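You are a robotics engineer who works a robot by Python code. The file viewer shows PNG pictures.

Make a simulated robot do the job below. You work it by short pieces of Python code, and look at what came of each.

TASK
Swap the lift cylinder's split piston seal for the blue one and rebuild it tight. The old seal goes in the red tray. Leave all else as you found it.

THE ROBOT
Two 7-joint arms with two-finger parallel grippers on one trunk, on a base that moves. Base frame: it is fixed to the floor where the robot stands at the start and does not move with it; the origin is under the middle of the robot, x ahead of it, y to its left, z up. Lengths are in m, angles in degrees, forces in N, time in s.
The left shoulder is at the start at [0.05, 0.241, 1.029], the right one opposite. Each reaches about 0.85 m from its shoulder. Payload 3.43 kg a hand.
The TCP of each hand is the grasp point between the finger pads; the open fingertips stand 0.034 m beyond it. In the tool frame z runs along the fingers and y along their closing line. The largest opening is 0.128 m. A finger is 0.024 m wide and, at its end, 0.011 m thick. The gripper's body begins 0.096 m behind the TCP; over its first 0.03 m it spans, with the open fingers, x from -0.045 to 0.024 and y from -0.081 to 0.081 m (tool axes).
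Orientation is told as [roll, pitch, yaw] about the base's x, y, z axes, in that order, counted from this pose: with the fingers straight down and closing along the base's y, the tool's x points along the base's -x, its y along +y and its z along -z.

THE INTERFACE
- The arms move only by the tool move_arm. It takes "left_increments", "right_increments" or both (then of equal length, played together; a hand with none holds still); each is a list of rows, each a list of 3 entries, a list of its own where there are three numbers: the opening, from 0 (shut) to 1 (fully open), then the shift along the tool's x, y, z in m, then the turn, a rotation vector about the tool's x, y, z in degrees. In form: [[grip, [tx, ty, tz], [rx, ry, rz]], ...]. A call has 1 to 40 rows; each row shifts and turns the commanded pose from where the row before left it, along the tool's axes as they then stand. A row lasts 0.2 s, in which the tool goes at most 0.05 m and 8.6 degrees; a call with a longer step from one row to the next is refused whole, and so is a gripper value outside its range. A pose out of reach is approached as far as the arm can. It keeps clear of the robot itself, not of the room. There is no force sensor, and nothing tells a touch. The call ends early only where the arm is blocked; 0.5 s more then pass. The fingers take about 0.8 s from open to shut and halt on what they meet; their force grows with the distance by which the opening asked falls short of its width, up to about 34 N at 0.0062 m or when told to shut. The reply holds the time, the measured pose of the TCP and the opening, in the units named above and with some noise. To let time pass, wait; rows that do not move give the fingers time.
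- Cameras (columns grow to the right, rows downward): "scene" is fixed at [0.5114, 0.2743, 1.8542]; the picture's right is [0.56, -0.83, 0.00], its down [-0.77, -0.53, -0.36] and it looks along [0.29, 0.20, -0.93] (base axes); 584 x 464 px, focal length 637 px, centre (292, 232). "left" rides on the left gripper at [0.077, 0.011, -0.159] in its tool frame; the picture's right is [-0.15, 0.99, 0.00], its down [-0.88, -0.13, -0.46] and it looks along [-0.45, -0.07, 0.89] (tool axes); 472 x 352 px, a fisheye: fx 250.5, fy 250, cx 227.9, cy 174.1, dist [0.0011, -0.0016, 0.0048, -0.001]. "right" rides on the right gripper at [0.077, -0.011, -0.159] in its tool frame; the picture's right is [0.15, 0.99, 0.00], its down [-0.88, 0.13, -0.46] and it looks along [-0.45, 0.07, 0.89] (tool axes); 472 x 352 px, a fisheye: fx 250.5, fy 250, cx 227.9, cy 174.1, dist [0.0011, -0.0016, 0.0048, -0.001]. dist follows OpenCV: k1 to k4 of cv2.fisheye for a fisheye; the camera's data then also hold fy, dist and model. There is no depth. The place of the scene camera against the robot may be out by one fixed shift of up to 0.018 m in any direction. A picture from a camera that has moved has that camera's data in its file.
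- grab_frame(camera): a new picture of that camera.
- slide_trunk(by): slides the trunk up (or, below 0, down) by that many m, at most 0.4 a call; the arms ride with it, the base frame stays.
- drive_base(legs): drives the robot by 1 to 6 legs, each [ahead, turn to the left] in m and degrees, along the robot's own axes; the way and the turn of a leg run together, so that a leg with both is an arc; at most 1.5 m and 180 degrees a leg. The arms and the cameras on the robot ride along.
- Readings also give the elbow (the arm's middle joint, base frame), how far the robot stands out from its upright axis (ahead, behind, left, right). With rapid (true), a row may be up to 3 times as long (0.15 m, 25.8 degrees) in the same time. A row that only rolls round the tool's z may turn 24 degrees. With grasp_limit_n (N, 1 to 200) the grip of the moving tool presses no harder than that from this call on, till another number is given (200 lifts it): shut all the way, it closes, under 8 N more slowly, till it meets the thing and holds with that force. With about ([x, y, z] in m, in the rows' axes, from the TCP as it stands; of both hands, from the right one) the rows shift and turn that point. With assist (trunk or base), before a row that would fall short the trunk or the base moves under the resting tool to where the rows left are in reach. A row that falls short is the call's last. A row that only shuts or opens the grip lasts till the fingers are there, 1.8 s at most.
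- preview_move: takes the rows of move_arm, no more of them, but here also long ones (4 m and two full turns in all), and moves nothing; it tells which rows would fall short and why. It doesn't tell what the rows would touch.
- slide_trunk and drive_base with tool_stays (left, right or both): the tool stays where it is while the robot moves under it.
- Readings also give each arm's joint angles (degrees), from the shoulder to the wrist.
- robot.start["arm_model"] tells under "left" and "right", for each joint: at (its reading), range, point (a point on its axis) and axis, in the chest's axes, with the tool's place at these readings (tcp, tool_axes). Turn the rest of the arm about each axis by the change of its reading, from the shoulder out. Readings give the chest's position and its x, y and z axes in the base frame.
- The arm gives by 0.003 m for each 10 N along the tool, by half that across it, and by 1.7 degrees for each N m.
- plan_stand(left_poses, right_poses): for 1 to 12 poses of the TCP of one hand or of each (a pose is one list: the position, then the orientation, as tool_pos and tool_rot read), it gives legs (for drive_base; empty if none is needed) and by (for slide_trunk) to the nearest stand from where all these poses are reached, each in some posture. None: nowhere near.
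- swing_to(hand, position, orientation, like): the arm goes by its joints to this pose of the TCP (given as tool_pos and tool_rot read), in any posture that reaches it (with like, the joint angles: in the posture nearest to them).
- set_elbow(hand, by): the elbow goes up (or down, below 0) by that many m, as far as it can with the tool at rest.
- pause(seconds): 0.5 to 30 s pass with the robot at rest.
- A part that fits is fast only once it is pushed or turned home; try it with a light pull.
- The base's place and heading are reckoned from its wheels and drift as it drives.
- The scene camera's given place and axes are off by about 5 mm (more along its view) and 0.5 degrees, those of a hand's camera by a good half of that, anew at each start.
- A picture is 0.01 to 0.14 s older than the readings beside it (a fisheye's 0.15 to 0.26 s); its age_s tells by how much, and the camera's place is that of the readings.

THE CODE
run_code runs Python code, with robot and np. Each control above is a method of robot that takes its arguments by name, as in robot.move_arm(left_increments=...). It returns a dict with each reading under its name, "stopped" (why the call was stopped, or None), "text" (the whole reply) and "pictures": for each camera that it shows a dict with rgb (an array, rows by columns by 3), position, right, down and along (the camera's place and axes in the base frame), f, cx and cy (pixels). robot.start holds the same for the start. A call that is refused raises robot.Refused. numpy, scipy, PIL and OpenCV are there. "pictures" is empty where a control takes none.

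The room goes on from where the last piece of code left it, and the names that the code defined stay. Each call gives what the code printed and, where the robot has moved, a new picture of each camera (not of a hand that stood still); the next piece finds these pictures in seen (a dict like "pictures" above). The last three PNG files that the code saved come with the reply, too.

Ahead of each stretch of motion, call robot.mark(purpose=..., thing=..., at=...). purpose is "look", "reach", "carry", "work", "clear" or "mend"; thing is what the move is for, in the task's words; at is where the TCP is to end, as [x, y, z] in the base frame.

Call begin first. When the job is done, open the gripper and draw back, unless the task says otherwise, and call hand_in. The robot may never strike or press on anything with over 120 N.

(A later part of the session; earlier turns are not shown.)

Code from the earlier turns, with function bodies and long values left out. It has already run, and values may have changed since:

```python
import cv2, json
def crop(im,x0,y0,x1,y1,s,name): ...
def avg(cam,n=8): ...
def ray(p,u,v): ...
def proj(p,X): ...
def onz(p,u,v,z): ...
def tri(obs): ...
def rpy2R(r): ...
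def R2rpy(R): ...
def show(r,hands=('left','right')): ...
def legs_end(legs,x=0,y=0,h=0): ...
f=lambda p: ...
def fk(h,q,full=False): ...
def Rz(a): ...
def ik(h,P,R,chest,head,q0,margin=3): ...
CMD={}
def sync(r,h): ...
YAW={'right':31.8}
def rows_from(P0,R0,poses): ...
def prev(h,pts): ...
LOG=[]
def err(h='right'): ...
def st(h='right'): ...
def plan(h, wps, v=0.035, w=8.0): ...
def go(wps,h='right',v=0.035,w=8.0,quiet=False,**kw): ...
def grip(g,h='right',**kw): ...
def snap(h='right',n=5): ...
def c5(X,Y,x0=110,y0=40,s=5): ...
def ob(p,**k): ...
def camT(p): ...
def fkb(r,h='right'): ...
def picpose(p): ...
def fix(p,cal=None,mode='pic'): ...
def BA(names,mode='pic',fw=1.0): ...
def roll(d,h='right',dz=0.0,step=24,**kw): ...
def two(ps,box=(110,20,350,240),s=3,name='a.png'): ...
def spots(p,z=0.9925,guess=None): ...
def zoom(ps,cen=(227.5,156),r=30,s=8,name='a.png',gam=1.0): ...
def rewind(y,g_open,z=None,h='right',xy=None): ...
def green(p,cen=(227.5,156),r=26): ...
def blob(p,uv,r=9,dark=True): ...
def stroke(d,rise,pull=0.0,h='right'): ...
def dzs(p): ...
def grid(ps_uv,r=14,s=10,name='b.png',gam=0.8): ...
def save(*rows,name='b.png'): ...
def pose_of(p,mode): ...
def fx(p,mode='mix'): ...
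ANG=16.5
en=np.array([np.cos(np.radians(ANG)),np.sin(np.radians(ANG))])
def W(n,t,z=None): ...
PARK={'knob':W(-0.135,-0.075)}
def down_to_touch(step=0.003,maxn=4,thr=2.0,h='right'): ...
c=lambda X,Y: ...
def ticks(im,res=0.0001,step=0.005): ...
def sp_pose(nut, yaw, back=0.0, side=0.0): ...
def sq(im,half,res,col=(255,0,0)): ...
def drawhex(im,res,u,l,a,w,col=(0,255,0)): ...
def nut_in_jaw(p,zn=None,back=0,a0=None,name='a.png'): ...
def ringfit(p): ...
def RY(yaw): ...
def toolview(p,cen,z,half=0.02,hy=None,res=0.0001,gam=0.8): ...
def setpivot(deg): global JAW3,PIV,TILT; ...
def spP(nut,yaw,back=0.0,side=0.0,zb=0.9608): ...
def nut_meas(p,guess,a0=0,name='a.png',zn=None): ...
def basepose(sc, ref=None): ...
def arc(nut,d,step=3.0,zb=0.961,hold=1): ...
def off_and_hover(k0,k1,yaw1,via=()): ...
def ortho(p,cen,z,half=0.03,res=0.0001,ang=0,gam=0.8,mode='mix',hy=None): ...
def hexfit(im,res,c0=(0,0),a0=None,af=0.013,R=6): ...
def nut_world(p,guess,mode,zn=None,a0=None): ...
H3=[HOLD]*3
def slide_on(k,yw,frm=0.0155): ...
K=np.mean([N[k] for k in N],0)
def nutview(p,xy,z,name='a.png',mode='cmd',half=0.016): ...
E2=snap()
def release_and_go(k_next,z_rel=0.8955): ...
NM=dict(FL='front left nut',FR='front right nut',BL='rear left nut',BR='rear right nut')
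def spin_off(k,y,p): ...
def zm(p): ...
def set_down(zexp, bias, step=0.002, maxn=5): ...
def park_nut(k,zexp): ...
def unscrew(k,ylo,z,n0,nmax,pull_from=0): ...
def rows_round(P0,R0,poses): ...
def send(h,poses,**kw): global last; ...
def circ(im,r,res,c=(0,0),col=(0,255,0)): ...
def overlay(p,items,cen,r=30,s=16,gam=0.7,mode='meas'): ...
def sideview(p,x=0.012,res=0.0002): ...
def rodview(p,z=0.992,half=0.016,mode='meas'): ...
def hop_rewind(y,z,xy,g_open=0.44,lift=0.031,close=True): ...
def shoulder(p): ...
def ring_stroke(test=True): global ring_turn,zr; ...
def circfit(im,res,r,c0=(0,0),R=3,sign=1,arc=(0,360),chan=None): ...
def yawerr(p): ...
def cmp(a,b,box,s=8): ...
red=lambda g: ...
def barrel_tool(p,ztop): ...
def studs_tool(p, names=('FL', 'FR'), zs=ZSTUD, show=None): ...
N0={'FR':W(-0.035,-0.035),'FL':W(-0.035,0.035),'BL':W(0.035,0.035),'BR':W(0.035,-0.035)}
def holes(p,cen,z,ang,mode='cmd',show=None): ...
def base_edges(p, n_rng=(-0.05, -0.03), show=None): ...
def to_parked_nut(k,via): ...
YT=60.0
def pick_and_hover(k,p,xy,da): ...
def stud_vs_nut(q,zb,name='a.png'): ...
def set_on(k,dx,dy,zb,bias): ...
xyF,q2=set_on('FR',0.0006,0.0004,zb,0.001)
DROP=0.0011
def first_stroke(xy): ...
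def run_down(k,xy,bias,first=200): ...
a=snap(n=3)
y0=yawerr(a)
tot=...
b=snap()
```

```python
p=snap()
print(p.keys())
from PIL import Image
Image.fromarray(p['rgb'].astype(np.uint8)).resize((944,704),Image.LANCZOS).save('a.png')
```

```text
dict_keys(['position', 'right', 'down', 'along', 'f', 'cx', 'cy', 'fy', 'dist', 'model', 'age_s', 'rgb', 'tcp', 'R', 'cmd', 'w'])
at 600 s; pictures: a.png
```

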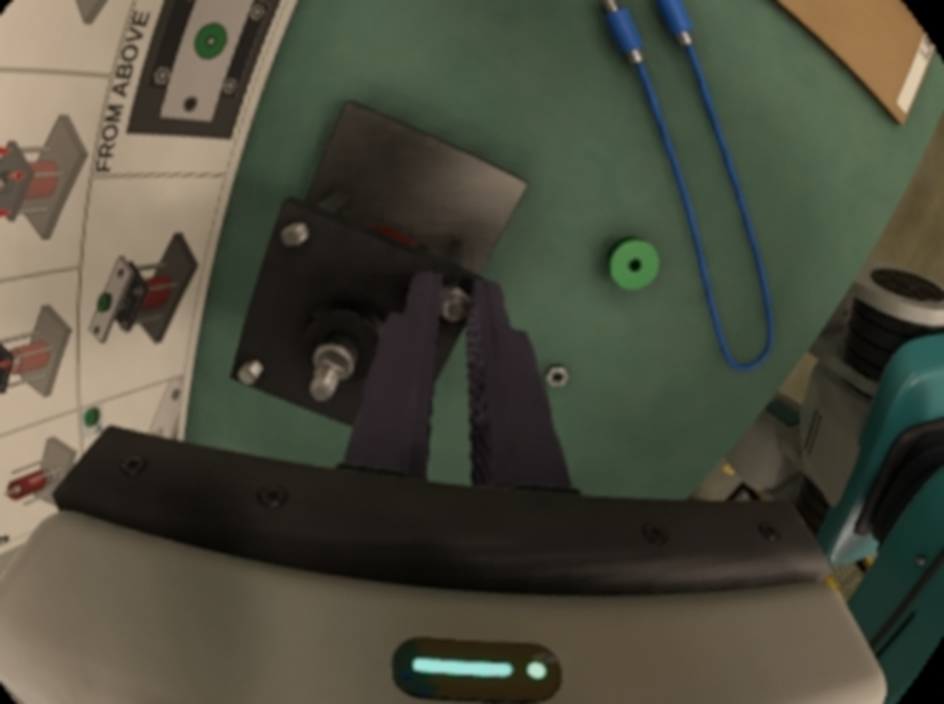

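```python
robot.mark(purpose='work',thing=NM['FR'],at=[0.7948,0.4261,0.995])
rewind(64,0.19,z=0.9938); a=snap(n=1); y0=yawerr(a); print(zm(a),a['w'],y0)
tot=1616
while YAW['right']>-240:
    stroke(-24,0); tot+=24
    b=snap(n=1); print(tot,'z',round(zm(b),4),'yaw err',round(yawerr(b)-y0,2),'w',b['w'])
    if yawerr(b)-y0>0.45 or b['w']>0.0127: break
p=snap()
save(ticks(toolview(p,(0,0),zm(p)-0.9665,half=0.014,hy=0.016,res=0.00005,gam=0.7),0.00005,0.001),name='a.png')
```

```text
t 604.1 cmd [0.7948 0.4261 0.9938] 64 err mm [-0.1 -1.1  1.6] deg [ 0.   -0.22  0.32] w 0.012 q [101.1, 56.2, -100.5, 101.1, -84.5, 87.5, -150.8]
0.9957943753021974 0.012 0.32139700450057085
1640 z 0.9957 yaw err 0.16 w 0.0119
1664 z 0.996 yaw err 0.08 w 0.012
1688 z 0.996 yaw err 0.18 w 0.012
1712 z 0.9964 yaw err 0.04 w 0.012
1736 z 0.9959 yaw err 0.3 w 0.012
1760 z 0.995 yaw err 0.51 w 0.012
at 608 s; pictures: scene, right, a.png
```

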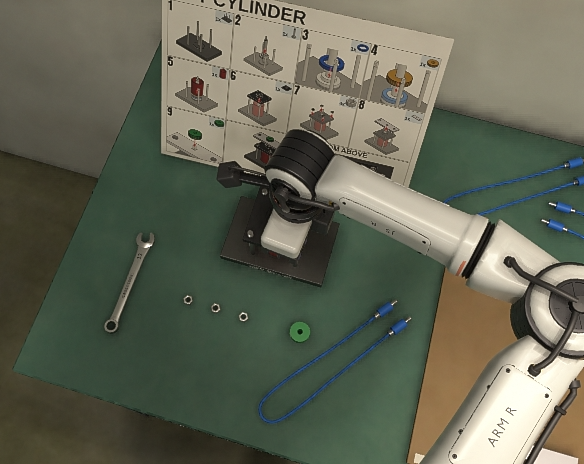

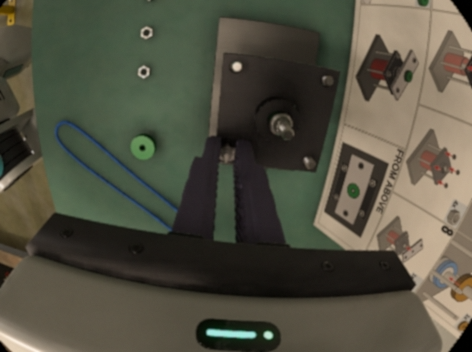

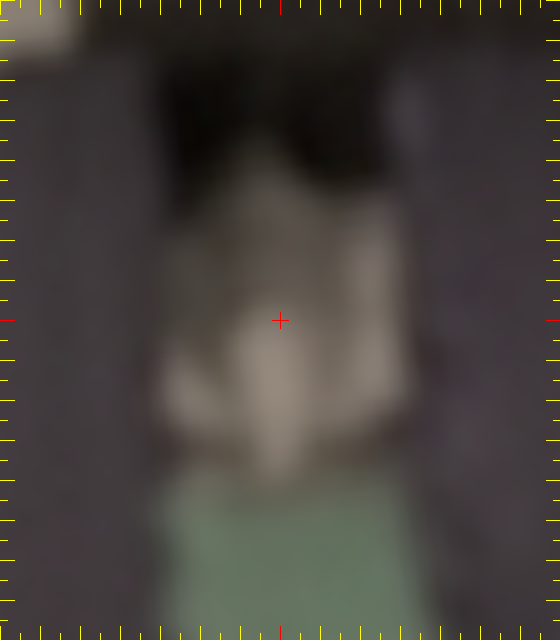

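```python
b=snap(n=5); print(round(yawerr(b),2),b['w'])
for i in range(2):
    stroke(-8,0); tot+=8
    b=snap(n=3); print(tot,'z',round(zm(b),4),'yaw err',round(yawerr(b),2),'w',b['w']); st()
    if b['w']>0.0125: break
```

```text
0.83 0.012
1768 z 0.9952 yaw err 0.2 w 0.012
t 608.5 cmd [0.7948 0.4261 0.9938] -88 err mm [0.1 0.6 0.1] deg [ 0.31 -0.39  0.22] w 0.012 q [103.6, 55.9, -104.2, 101.3, -83.5, 85.3, 1.2]
1776 z 0.9955 yaw err 0.5 w 0.012
t 609.0 cmd [0.7948 0.4261 0.9938] -96 err mm [0.3 0.6 0.1] deg [ 0.38 -0.24  0.52] w 0.012 q [103.6, 55.9, -104.1, 101.2, -83.4, 85.4, 8.9]
at 609 s; pictures: scene, right
```

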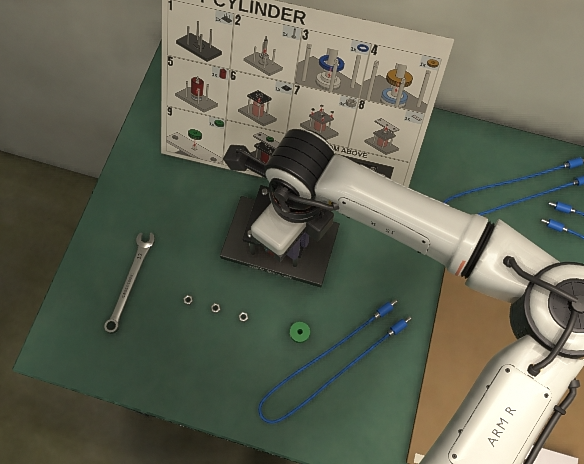

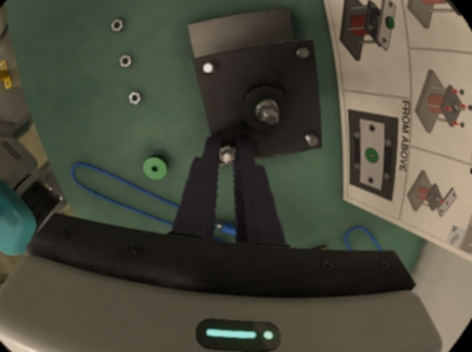

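```python
while YAW['right']>-235:
    stroke(-24,0); tot+=24
    b=snap(n=1); print(tot,'z',round(zm(b),4),'yaw err',round(yawerr(b),2),'w',b['w'])
    if yawerr(b)>1.0 or b['w']>0.0125: break
p=snap()
save(ticks(toolview(p,(0,0),zm(p)-0.9665,half=0.014,hy=0.016,res=0.00005,gam=0.7),0.00005,0.001),name='a.png')
```

```text
1800 z 0.9948 yaw err 0.57 w 0.012
1824 z 0.9951 yaw err 0.7 w 0.012
1848 z 0.9952 yaw err 0.65 w 0.0125
1872 z 0.9951 yaw err 0.54 w 0.0135
at 611 s; pictures: scene, right, a.png
```

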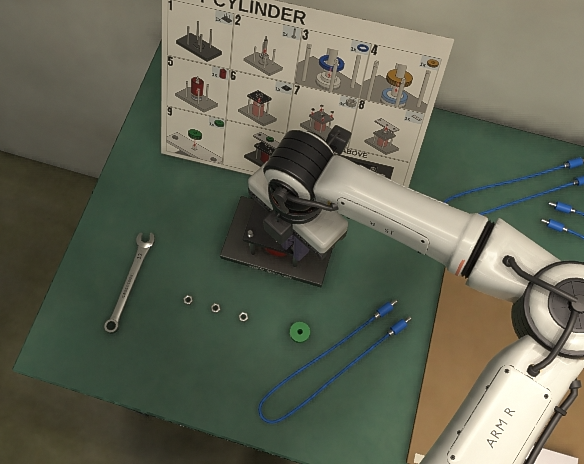

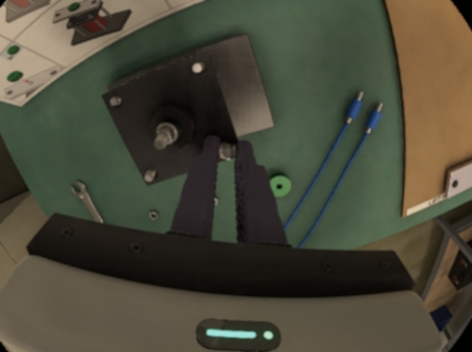

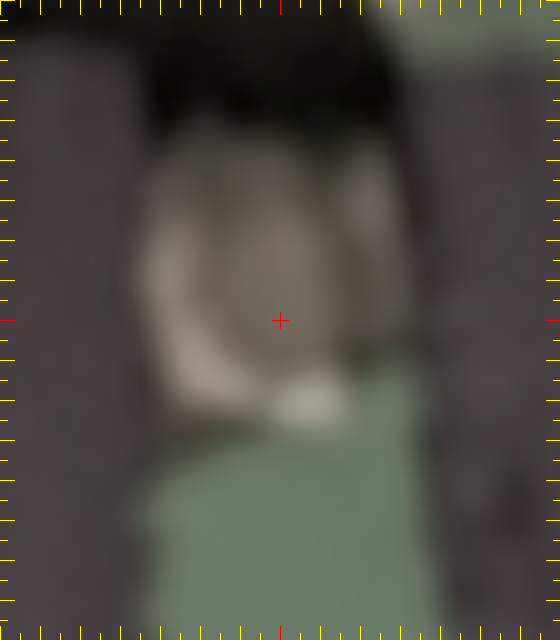

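```python
print(PARK,NM)
def run_down(k,xy,bias):
    zbot=0.9646; tot=300
    for i in range(3):
        rewind(YT,0.19,z=zbot+0.0350-bias); a=snap(n=1); assert 0.011<a['w']<0.0132
        bias=0.5*bias+0.5*np.mean(dzs(a))/1000
        stroke(-300,-DROP); zbot-=DROP; tot+=300; b=snap(n=1); print(tot,'z',round(zm(a),4),round(zm(b),4),'yaw err',round(yawerr(b),2),'w',b['w'])
        if b['w']>0.0126: return tot,b
    for j in range(3):
        rewind(YT,0.19,z=max(zbot+0.0352,0.9953)-bias); a=snap(n=1); print('z',round(zm(a),4),'w',a['w'])
        if a['w']>0.0126: return tot,a
        bias=0.5*bias+0.5*np.mean(dzs(a))/1000
        for d in ([204,48,48] if j==0 else [48,48,48,48,48,60]):
            stroke(-d,-DROP*d/300 if j==0 else 0); tot+=d; b=snap(n=1); print(tot,'z',round(zm(b),4),'yaw err',round(yawerr(b),2),'w',b['w'])
            if b['w']>0.0125: return tot,b
        zbot-=DROP
    return None,b
robot.mark(purpose='clear',thing=NM['FR'],at=[0.7948,0.4261,1.02])
grip(0.22)
P0=CMD['right'][0].copy()
p,xy,da=to_parked_nut('BR',[([*P0[:2],1.015],None,0.22),([*(P0[:2]-0.05*en),1.01],-130,0.22),([*PARK['BR'],0.97],10,0.22)])
```

```text
{'knob': array([0.71  , 0.3634]), 'plate': array([ 0.728 , -0.0065]), 'spanner': array([0.6151, 0.6284]), 'FL': array([0.6579, 0.5368]), 'BL': array([0.6707, 0.4936]), 'BR': array([0.6834, 0.4505]), 'FR': array([0.6962, 0.4073]), 'head': array([0.5872, 0.4585]), 'barrel': array([0.5597, 0.5515]), 'ring': array([0.8789, 0.3363])} {'FL': 'front left nut', 'FR': 'front right nut', 'BL': 'rear left nut', 'BR': 'rear right nut'}
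t 612.1 cmd [0.7948 0.4261 0.9938] -192 err mm [-0.7 -1.6  1.8] deg [ 0.18 -0.14  0.32] w 0.0284 q [106.5, 55.7, -107.8, 101.2, -81.7, 84.0, 104.5]
t 616.6 cmd [0.6835 0.4505 0.909 ] 46.5 err mm [-0.7 -0.4  1.1] deg [ 0.15 -0.14  0.32] w 0.0284 q [93.5, 46.6, -106.4, 113.3, -93.5, 76.3, -110.8]
nut off 0.5 0.0 angle 0.2 dz [1.1 1.6]
at 617 s; pictures: scene, right, a.png
```

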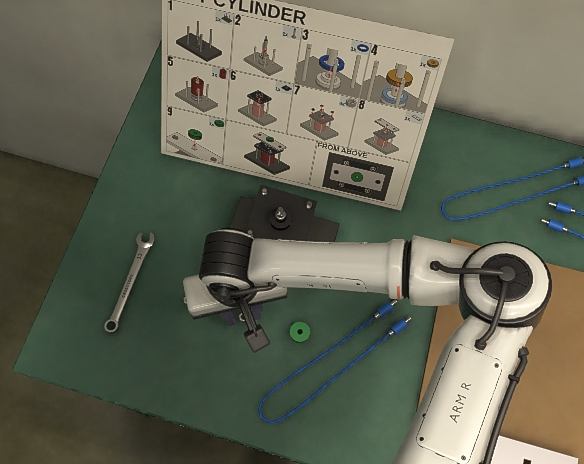

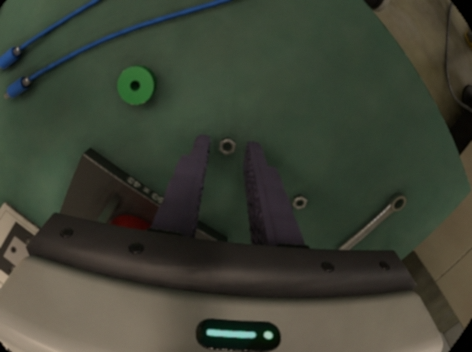

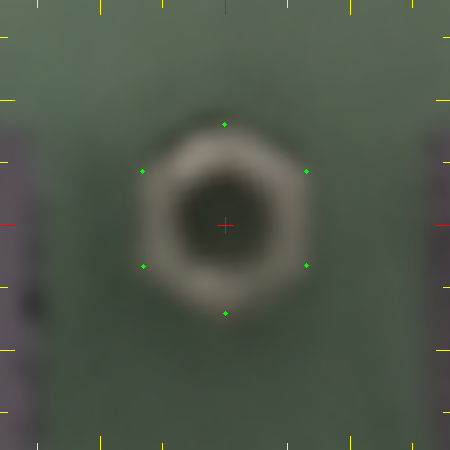

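```python
k='BR'
q,zb=pick_and_hover(k,p,xy,da)
c1=stud_vs_nut(q,zb)
```

```text
t 618.4 cmd [0.6831 0.4502 0.8941] 46.7 err mm [0.5 0.6 1.6] deg [ 0.07 -0.07  0.22] w 0.012 q [91.9, 46.1, -107.1, 112.7, -95.1, 74.9, -110.6]
nut bottom at tool z 0.036
t 621.9 cmd [0.8625 0.4463 1.03  ] 60.0 err mm [1.2 0.3 1.2] deg [ 0.02 -0.36  0.12] w 0.012 q [103.1, 50.5, -99.2, 81.7, -82.3, 92.1, -160.1]
hole (x,left,r) [0.6 0.5 4. ] dz [1.2 2.3]
at 622 s; pictures: scene, right, a.png
```

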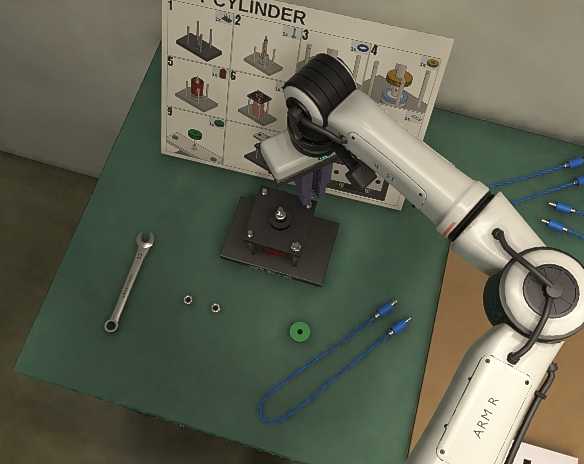

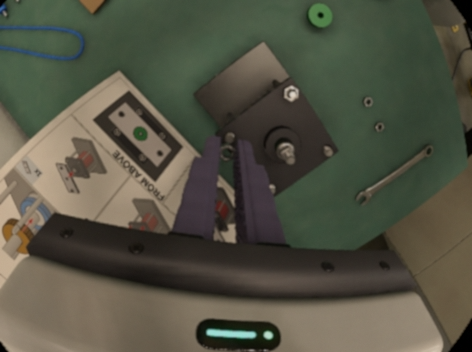

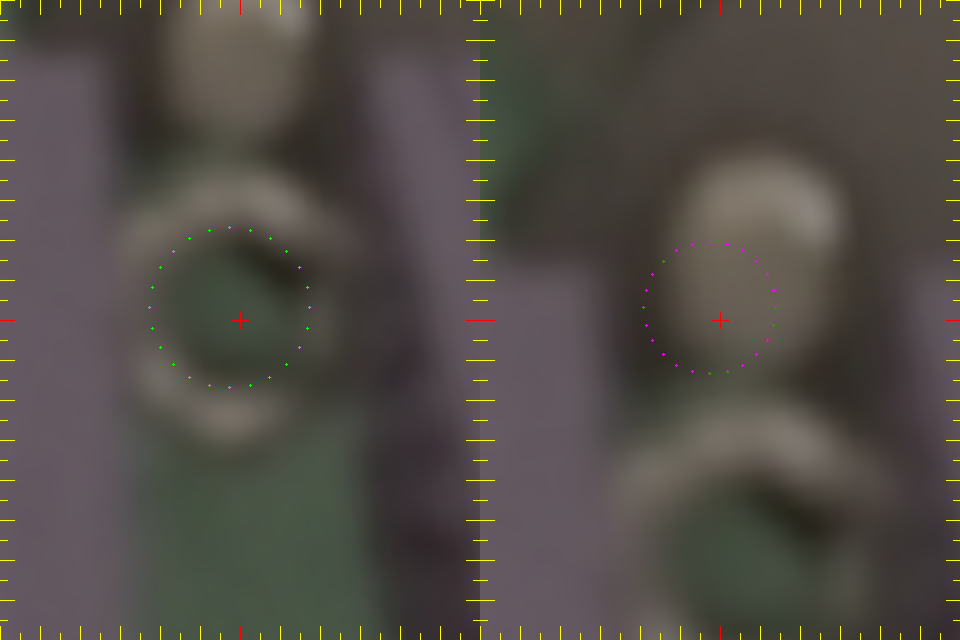

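```python
xy,q2=set_on(k,0.0002,0.0014,zb,0.0016)
```

```text
t 624.2 cmd [0.8612 0.4469 0.9979] 60.0 err mm [-2.8  0.8  8.5] deg [ 0.32 -0.65  0.22] w 0.012 q [100.4, 51.2, -99.6, 83.7, -83.9, 89.0, -158.9]
nut bottom 0.9706
at 624 s; pictures: scene, right, a.png
```

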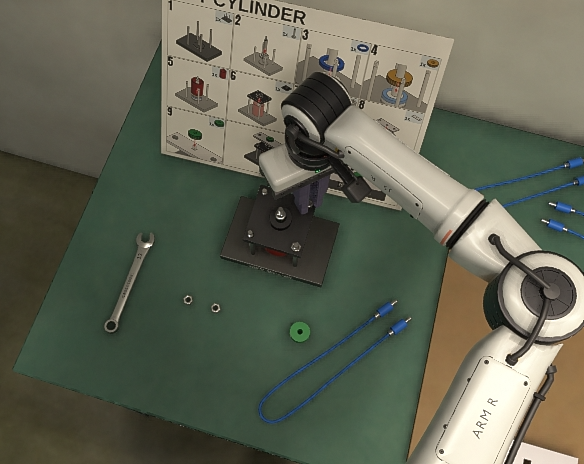

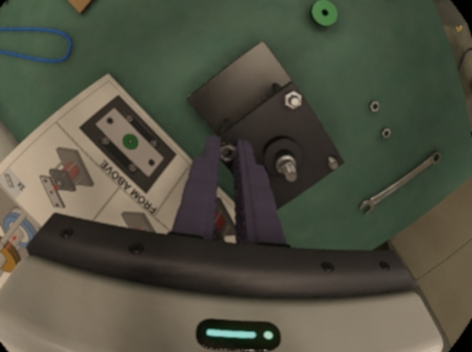

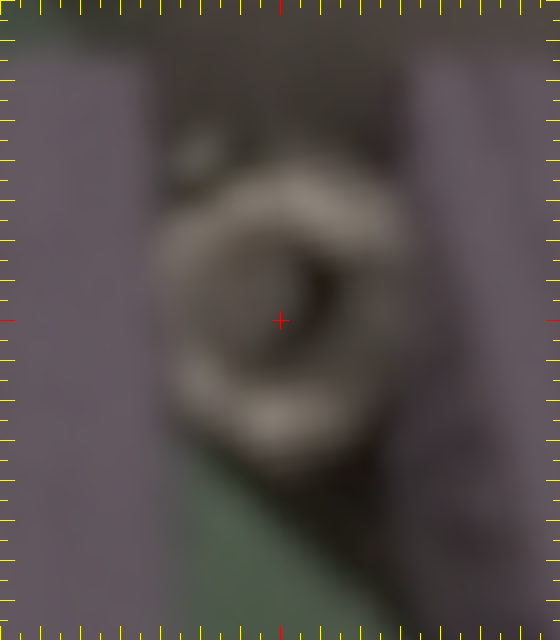

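```python
robot.mark(purpose='mend',thing=NM[k],at=[0.862,0.447,1.008])
go([([0.8616,0.4469,1.0065],None,0,0.004),([0.8624,0.4468,1.0075],None,0,0.002)]+H3)
q2=snap(); print('nut bottom',round(zm(q2)-zb,4),q2['tcp'],picpose(q2)[0])
c1=stud_vs_nut(q2,zb)
```

```text
t 625.7 cmd [0.8624 0.4467 1.0075] 60.0 err mm [0.3 0.9 2.4] deg [ 0.02 -0.36  0.12] w 0.012 q [100.7, 50.9, -99.3, 82.8, -83.5, 89.8, -159.5]
nut bottom 0.9737 [0.8627 0.4476 1.0099] [0.8611 0.4464 1.0095]
hole (x,left,r) [1.1 0.3 3.6] dz [2.4 2. ]
at 626 s; pictures: scene, right, a.png
```

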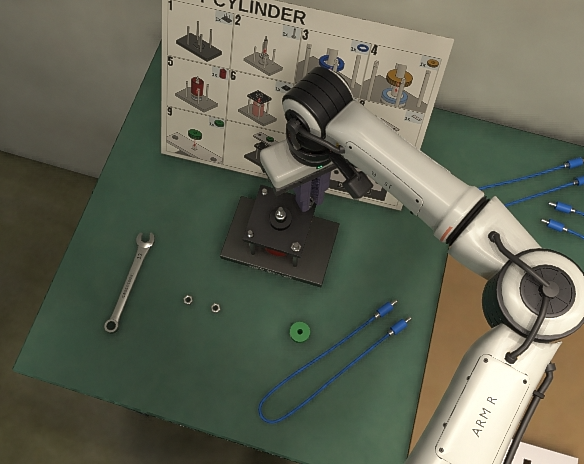

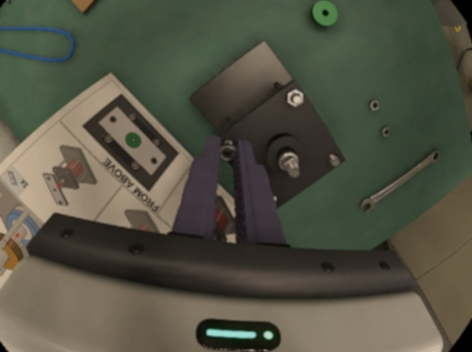

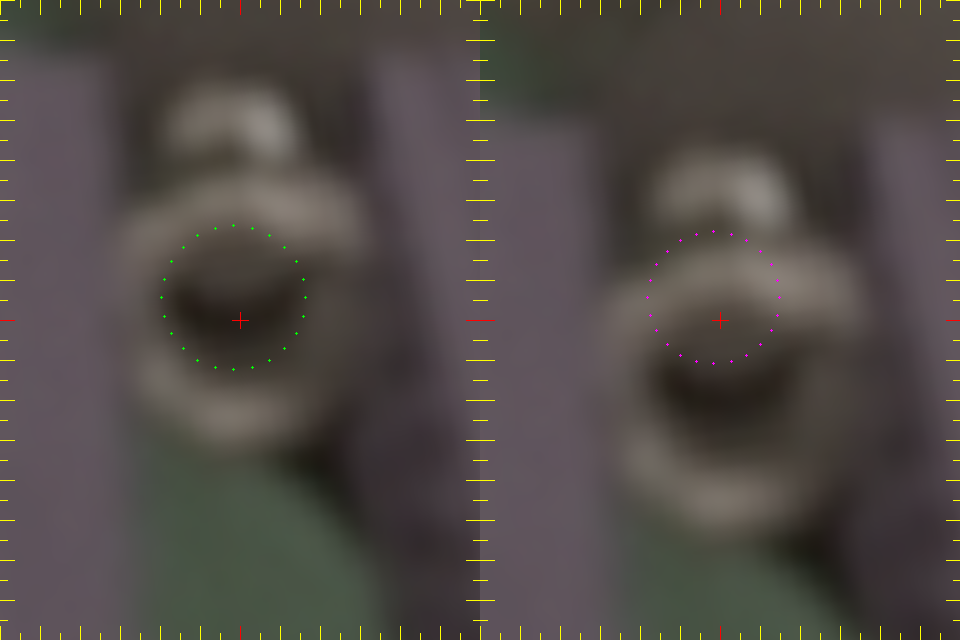

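```python
robot.mark(purpose='work',thing=NM[k],at=[0.862,0.447,1.001])
xy=np.array([0.8627,0.4465])
go([([*xy,0.9655+zb-0.002-0.0016],None,0,0.0025)]+H3)
q2=snap(); print('nut bottom',round(zm(q2)-zb,4),q2['tcp'],picpose(q2)[0])
save(ticks(toolview(q2,(0,0),zb-0.0065,half=0.014,hy=0.016,res=0.00005,gam=0.7),0.00005,0.001),name='a.png')
```

```text
t 627.2 cmd [0.8627 0.4465 0.9979] 60.0 err mm [-0.3  0.6  3.4] deg [ 0.02 -0.36  0.12] w 0.012 q [100.2, 51.0, -100.6, 83.2, -83.7, 88.1, -159.3]
nut bottom 0.9652 [0.8624 0.4471 1.0013] [0.8616 0.4451 1.001 ]
at 627 s; pictures: scene, right, a.png
```

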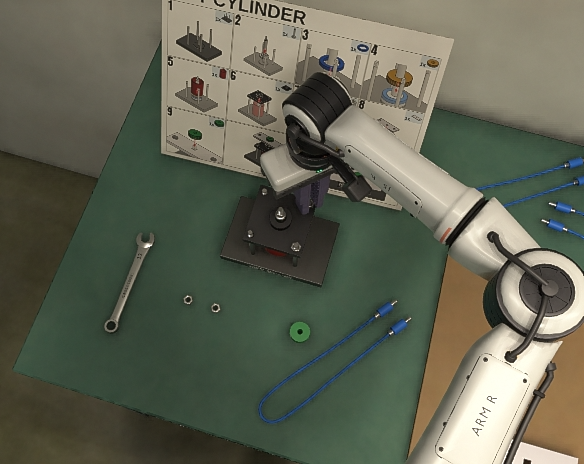

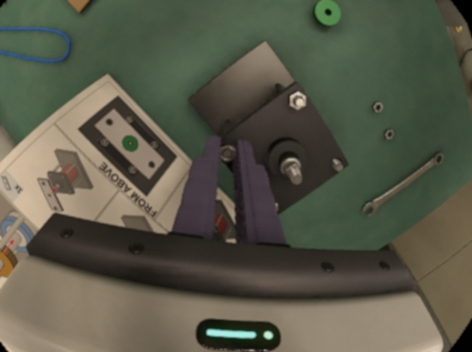

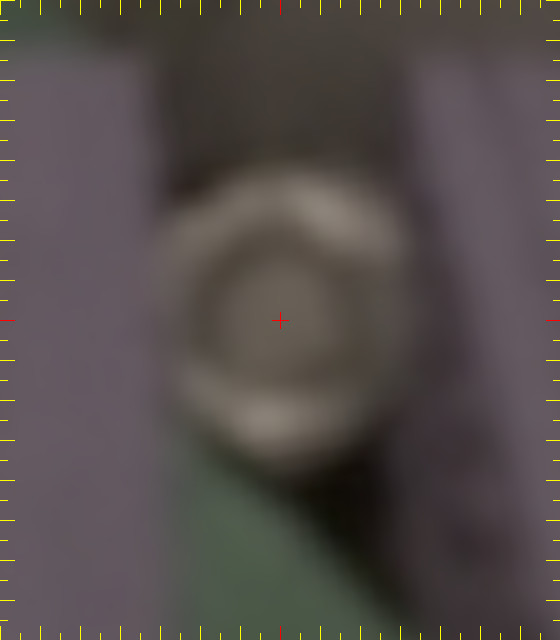

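```python
ok,za=first_stroke(xy); print(ok)
if ok:
    tot,b=run_down(k,xy,0.0016); print(tot)
    p=snap(); save(ticks(toolview(p,(0,0),zm(p)-0.9665,half=0.014,hy=0.016,res=0.00005,gam=0.7),0.00005,0.001),name='a.png')
```

```text
after stroke 0.9996 after pull 0.9999 yaw err 0.27
True
t 635.1 cmd [0.8627 0.4465 0.998 ] 60.0 err mm [-1.1 -0.3  1. ] deg [ 0.22 -0.01  0.52] w 0.012 q [98.5, 51.2, -98.5, 82.8, -84.4, 88.6, -159.9]
600 z 0.9996 0.9982 yaw err 0.38 w 0.012
t 642.5 cmd [0.8627 0.4465 0.9969] 60.0 err mm [0.4 1.3 0.8] deg [ 0.07 -0.27  0.42] w 0.012 q [100.1, 50.9, -100.8, 82.8, -83.5, 87.7, -160.0]
900 z 0.9984 0.9969 yaw err 0.94 w 0.0127
900
at 646 s; pictures: scene, right, a.png
```

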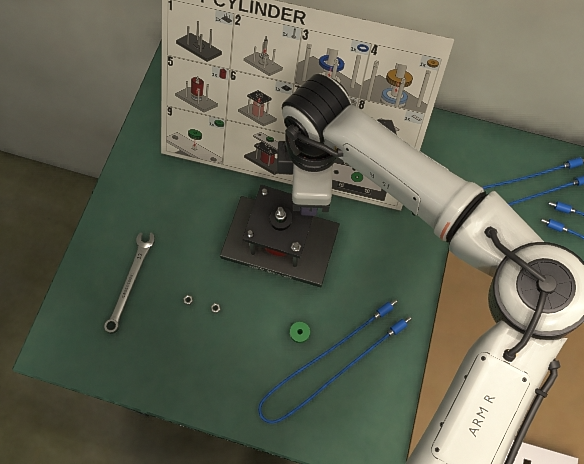

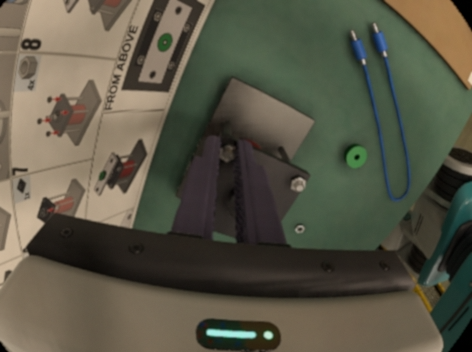

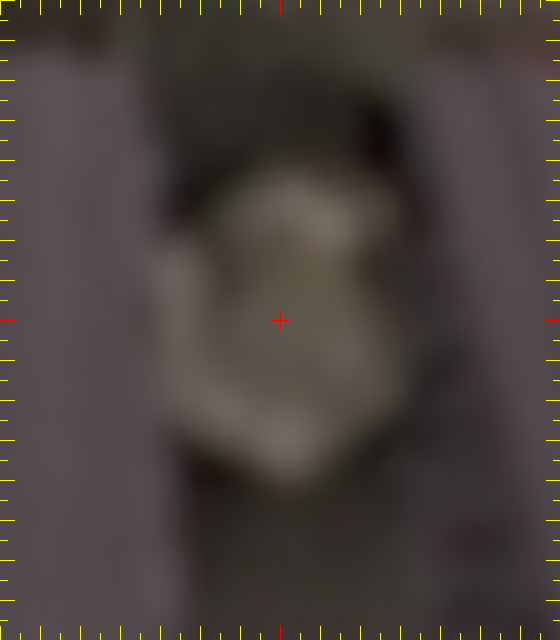

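```python
p=snap(n=12); print(p['w'],yawerr(p),p['tcp'],picpose(p)[0]); st()
Image.fromarray(p['rgb'].astype(np.uint8)).crop((170,100,330,220)).resize((1120,840),Image.BICUBIC).point(lambda v:int(255*(v/255)**0.6)).save('a.png')
for i,l in enumerate(LOG[-16:]): print(i,np.round(l['tcp'],4),np.round(l['cmd'][0],4),l['w'],round(yawerr(l),2))
```

```text
0.0127 0.9433679766232127 [0.8617 0.4462 0.9962] [0.862  0.447  0.9975]
t 645.5 cmd [0.8627 0.4465 0.9958] -240.0 err mm [-1.  -0.3  0.4] deg [ 0.03 -0.45  0.92] w 0.0127 q [106.9, 49.7, -111.2, 83.3, -78.7, 83.1, 139.3]
0 [0.7933 0.4275 0.9948] [0.7948 0.4261 0.9938] 0.0135 0.54
1 [0.7933 0.4275 0.9948] [0.7948 0.4261 0.9938] 0.0135 0.54
2 [0.6828 0.4501 0.9101] [0.6835 0.4505 0.909 ] 0.0284 0.32
3 [0.6836 0.4508 0.8957] [0.6831 0.4502 0.8941] 0.012 0.18
4 [0.8637 0.4466 1.0312] [0.8625 0.4463 1.03  ] 0.012 0.09
5 [0.8584 0.4477 1.0064] [0.8612 0.4469 0.9979] 0.012 0.2
6 [0.8627 0.4476 1.0099] [0.8624 0.4467 1.0075] 0.012 0.09
7 [0.8624 0.4471 1.0013] [0.8627 0.4465 0.9979] 0.012 0.08
8 [0.8615 0.4462 0.9993] [0.8627 0.4465 0.9974] 0.012 0.27
9 [0.8615 0.4462 0.9993] [0.8627 0.4465 1.0024] 0.012 0.41
10 [0.8616 0.4462 0.999 ] [0.8627 0.4465 0.998 ] 0.012 0.43
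11 [0.8627 0.4473 0.998 ] [0.8627 0.4465 0.9969] 0.012 0.38
12 [0.8631 0.4478 0.9977] [0.8627 0.4465 0.9969] 0.012 0.45
13 [0.8617 0.4462 0.9962] [0.8627 0.4465 0.9958] 0.0127 0.94
14 [0.8617 0.4462 0.9962] [0.8627 0.4465 0.9958] 0.0127 0.94
15 [0.8617 0.4462 0.9962] [0.8627 0.4465 0.9958] 0.0127 0.94
at 646 s; pictures: a.png
```

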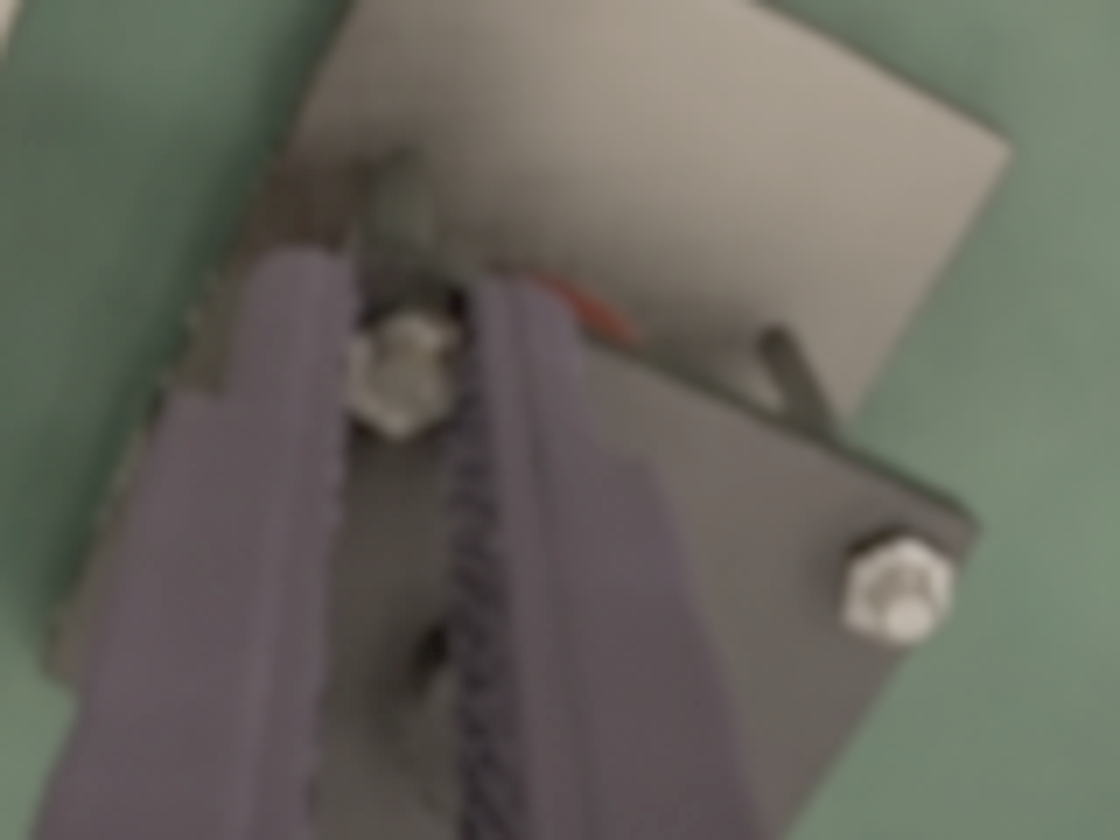

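```python
def yw_of(l):
    x=l['cmd'][1][:,0]; return np.degrees(np.arctan2(-x[1],-x[0]))
n=len(LOG)
for i in range(n-75,n): 
    l=LOG[i]; print(i,np.round(l['cmd'][0],4),round(yw_of(l)),l['w'],end=' | ' if i%2 else '\n')
print(N0)
```

```text
195 [0.8168 0.4706 0.9455] 16 0.0578 | 196 [0.8168 0.4706 0.9455] 16 0.0578
197 [0.5872 0.4585 0.92  ] 16 0.1097 | 198 [0.5869 0.4611 0.896 ] 16 0.0893
199 [0.8186 0.4702 1.029 ] 16 0.0893 | 200 [0.818  0.4695 1.0095] 16 0.0893
201 [0.818  0.4695 0.997 ] 16 0.0893 | 202 [0.818  0.4695 0.986 ] 16 0.0893
203 [0.818  0.4695 0.98  ] 16 0.0893 | 204 [0.818  0.4695 0.98  ] 16 0.0893
205 [0.6962 0.4073 0.909 ] 46 0.0287 | 206 [0.6942 0.4087 0.8935] 45 0.012
207 [0.7954 0.4264 1.03  ] 60 0.012 | 208 [0.7948 0.4261 0.9965] 60 0.012
209 [0.7948 0.4261 0.996 ] 120 0.012 | 210 [0.7948 0.4261 1.001 ] 120 0.012
211 [0.7948 0.4261 0.9984] 60 0.012 | 212 [0.7948 0.4261 0.9973] 120 0.012
213 [0.7948 0.4261 0.9969] 60 0.012 | 214 [0.7948 0.4261 0.9958] 120 0.012
215 [0.7948 0.4261 0.9963] 60 0.012 | 216 [0.7948 0.4261 0.9952] 120 0.012
217 [0.7948 0.4261 0.9956] 60 0.012 | 218 [0.7948 0.4261 0.9949] -140 0.012
219 [0.7948 0.4261 0.9949] -152 0.012 | 220 [0.7948 0.4261 0.9949] -164 0.012
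221 [0.7948 0.4261 0.9949] -176 0.012 | 222 [0.7948 0.4261 0.9949] 172 0.012
223 [0.7948 0.4261 0.9949] 160 0.012 | 224 [0.7948 0.4261 0.9949] 148 0.012
225 [0.7948 0.4261 0.9949] 136 0.012 | 226 [0.7948 0.4261 0.9949] 124 0.012
227 [0.7948 0.4261 0.9949] 112 0.012 | 228 [0.7948 0.4261 0.9949] 100 0.012
229 [0.7948 0.4261 0.9945] -140 0.012 | 230 [0.7948 0.4261 0.9945] -152 0.012
231 [0.7948 0.4261 0.9945] -164 0.012 | 232 [0.7948 0.4261 0.9945] -176 0.012
233 [0.7948 0.4261 0.9945] 172 0.012 | 234 [0.7948 0.4261 0.9945] 160 0.012
235 [0.7948 0.4261 0.9945] 148 0.012 | 236 [0.7948 0.4261 0.9945] 136 0.012
237 [0.7948 0.4261 0.9945] 124 0.012 | 238 [0.7948 0.4261 0.9945] 124 0.012
239 [0.7948 0.4261 0.9945] 124 0.012 | 240 [0.7948 0.4261 0.9938] 64 0.012
241 [0.7948 0.4261 0.9938] 40 0.0119 | 242 [0.7948 0.4261 0.9938] 16 0.012
243 [0.7948 0.4261 0.9938] -8 0.012 | 244 [0.7948 0.4261 0.9938] -32 0.012
245 [0.7948 0.4261 0.9938] -56 0.012 | 246 [0.7948 0.4261 0.9938] -80 0.012
247 [0.7948 0.4261 0.9938] -80 0.012 | 248 [0.7948 0.4261 0.9938] -80 0.012
249 [0.7948 0.4261 0.9938] -88 0.012 | 250 [0.7948 0.4261 0.9938] -96 0.012
251 [0.7948 0.4261 0.9938] -120 0.012 | 252 [0.7948 0.4261 0.9938] -144 0.012
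253 [0.7948 0.4261 0.9938] -168 0.0125 | 254 [0.7948 0.4261 0.9938] 168 0.0135
255 [0.7948 0.4261 0.9938] 168 0.0135 | 256 [0.6835 0.4505 0.909 ] 46 0.0284
257 [0.6831 0.4502 0.8941] 47 0.012 | 258 [0.8625 0.4463 1.03  ] 60 0.012
259 [0.8612 0.4469 0.9979] 60 0.012 | 260 [0.8624 0.4467 1.0075] 60 0.012
261 [0.8627 0.4465 0.9979] 60 0.012 | 262 [0.8627 0.4465 0.9974] 120 0.012
263 [0.8627 0.4465 1.0024] 120 0.012 | 264 [0.8627 0.4465 0.998 ] 60 0.012
265 [0.8627 0.4465 0.9969] 120 0.012 | 266 [0.8627 0.4465 0.9969] 60 0.012
267 [0.8627 0.4465 0.9958] 120 0.0127 | 268 [0.8627 0.4465 0.9958] 120 0.0127
269 [0.8627 0.4465 0.9958] 120 0.0127 | {'FR': array([0.7949, 0.4262]), 'FL': array([0.7751, 0.4933]), 'BL': array([0.8422, 0.5132]), 'BR': array([0.8621, 0.446 ])}
at 646 s; pictures: none, as the robot has not moved
```

```python
ims=[]
for i in (209,216,239):
    ims.append(ortho(LOG[i],K,0.960,half=0.06,res=0.00025,ang=ANG,gam=0.55))
ims2=[]
for i in (218,231,253):
    ims2.append(ortho(LOG[i],K,0.960,half=0.06,res=0.00025,ang=ANG,gam=0.55))
save(np.hstack(ims),np.hstack(ims2),name='a.png')
ims=[ortho(LOG[i],K,0.960,half=0.06,res=0.00025,ang=ANG,gam=0.55) for i in (204,208,240)]
ims2=[ortho(LOG[i],K,0.960,half=0.06,res=0.00025,ang=ANG,gam=0.55) for i in (250,261,269)]
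save(np.hstack(ims),np.hstack(ims2),name='b.png')
```

```text
at 646 s; pictures: a.png, b.png
```

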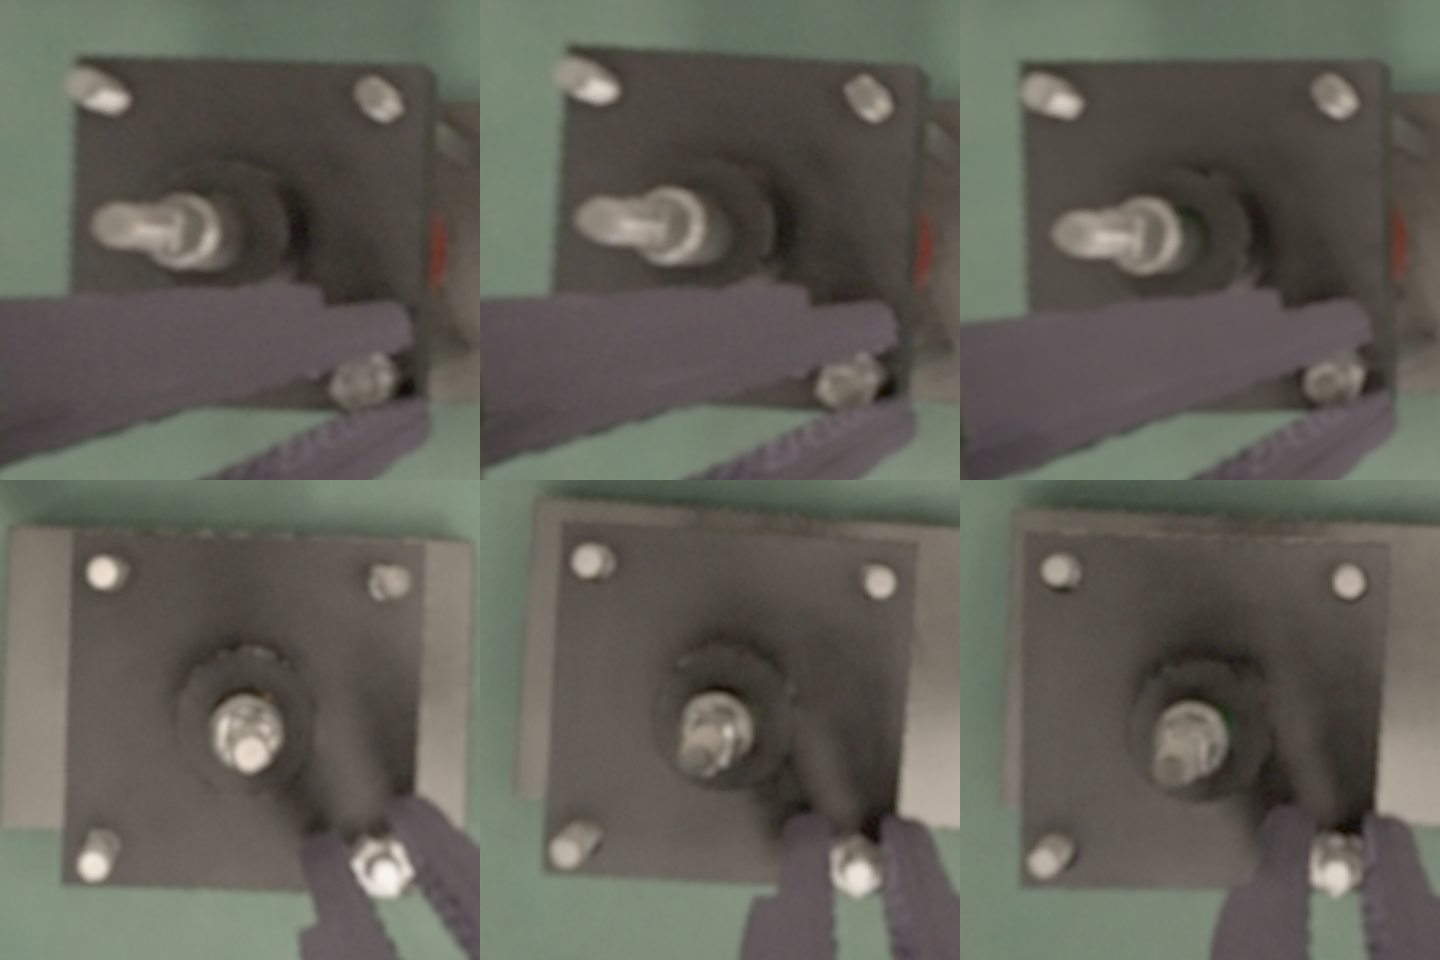

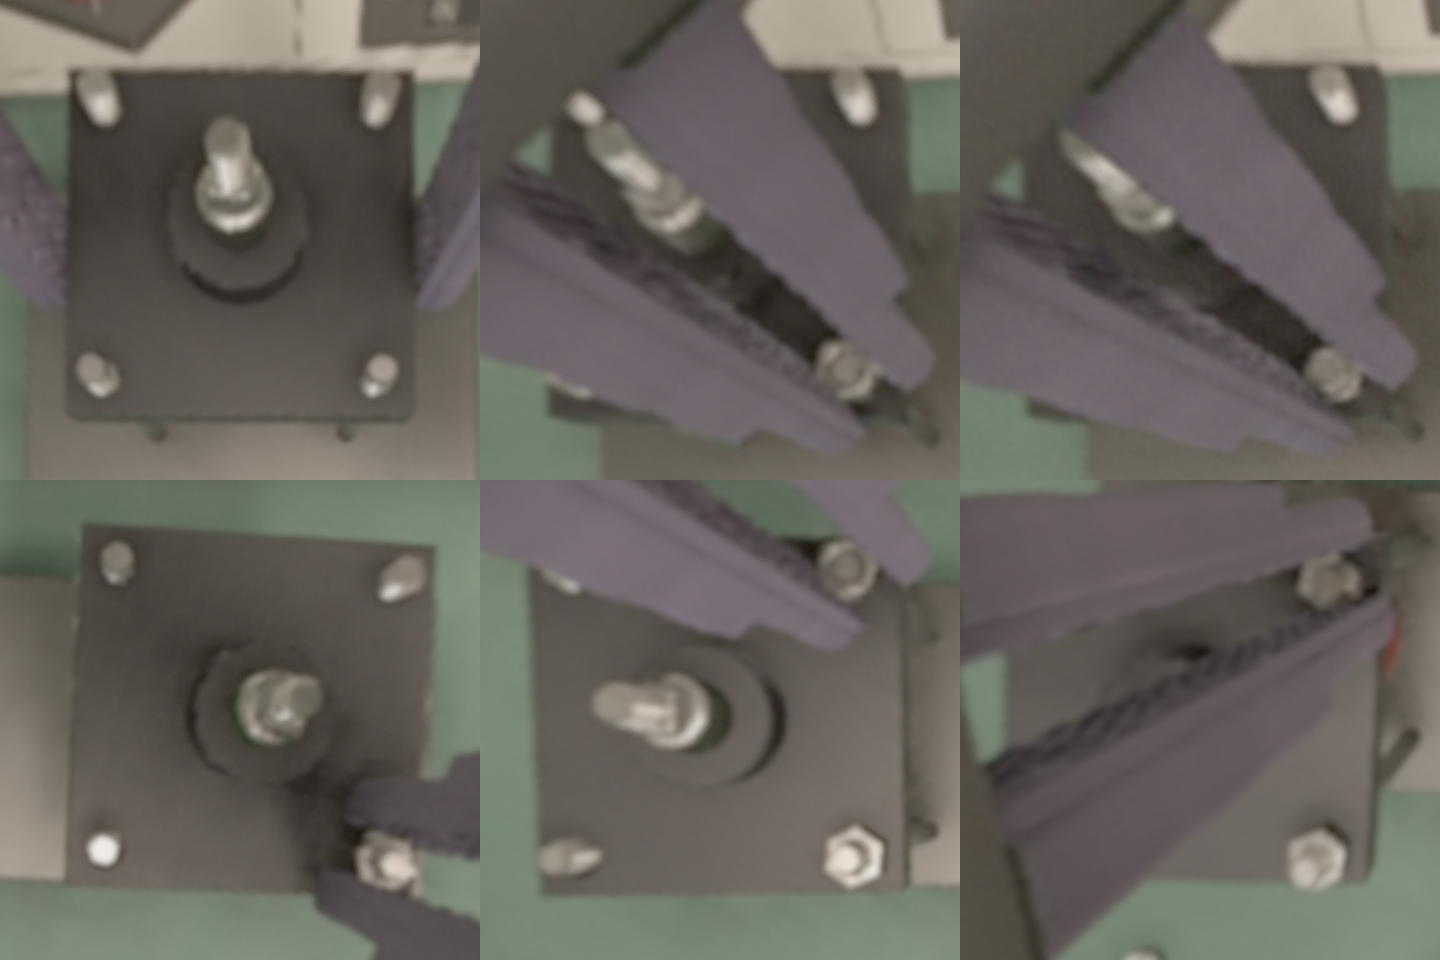

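```python
def studview(i,k,half=0.013,res=0.0001):
    l=LOG[i] if isinstance(i,int) else i
    c=fx(l,'mix')['position']; d=N0[k]-c[:2]; s=np.linalg.norm(d)/(c[2]-0.965); a=np.degrees(np.arctan2(d[1],d[0]))
    im=ortho(l,N0[k]+d/np.linalg.norm(d)*0.003,0.960,half=half,res=res,ang=a,gam=0.6)
    cv2.putText(im,'%s %s s%.2f'%(i if isinstance(i,int) else '',k,s),(3,14),cv2.FONT_HERSHEY_SIMPLEX,0.5,(255,255,0),1)
    return im
save(np.hstack([studview(i,'BL') for i in (209,239,222,233,255)]),np.hstack([studview(i,'FL') for i in (204,222,233,255,261)]),np.hstack([studview(i,'BR') for i in (208,240,241,242,204)]),np.hstack([studview(i,'BL') for i in (204,242,243,244,259)]),name='a.png')
```

```text
at 646 s; pictures: a.png
```

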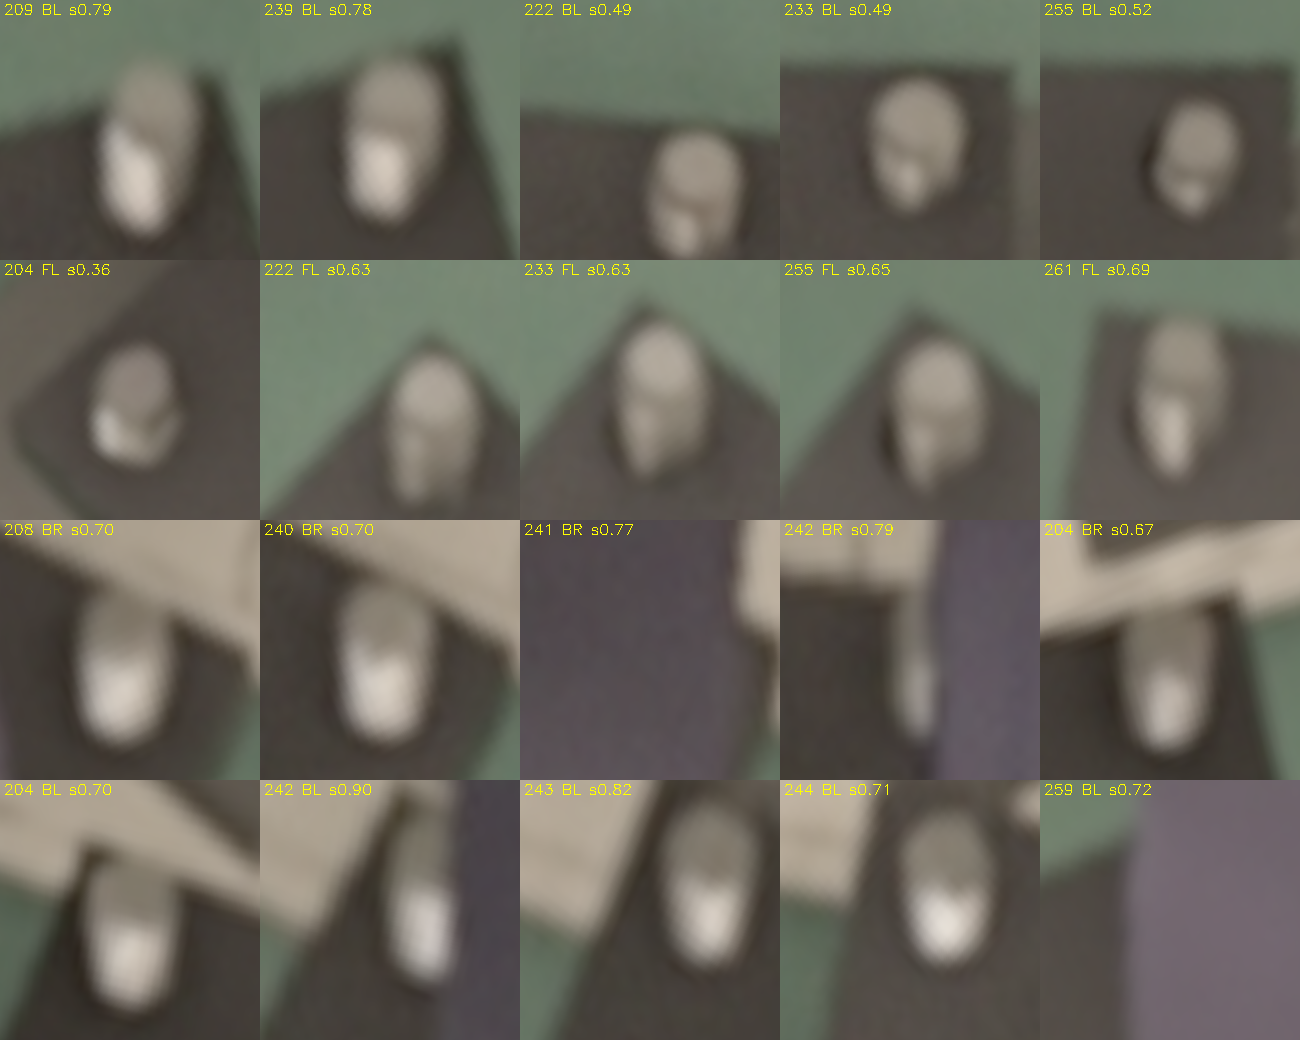

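```python
tots={209:300,212:600,214:900,216:1200}
for j,i in enumerate(range(218,229)): tots[i]=1400+12*j
for j,i in enumerate(range(229,238)): tots[i]=1520+12*j
tots[239]=1616
for j,i in enumerate(range(241,247)): tots[i]=1640+24*j
tots.update({249:1768,250:1776,251:1800,252:1824,253:1843,255:1845})
idx=[i for i in sorted(tots) if i not in (241,242)]
ims=[]
for i in idx:
    l=LOG[i]; c=fx(l,'mix')['position']; d=N0['BL']-c[:2]; s=np.linalg.norm(d)/(c[2]-0.965)
    im=ortho(l,N0['BL'],0.9705,half=0.016,res=0.0002,ang=ANG,gam=0.6)
    cv2.putText(im,'%d %d s%.2f'%(i,tots[i],s),(3,154),cv2.FONT_HERSHEY_SIMPLEX,0.45,(255,255,0),1); ims.append(im)
while len(ims)%8: ims.append(ims[0]*0)
save(*[np.hstack(ims[j:j+8]) for j in range(0,len(ims),8)],name='a.png')
```

```text
at 646 s; pictures: a.png
```

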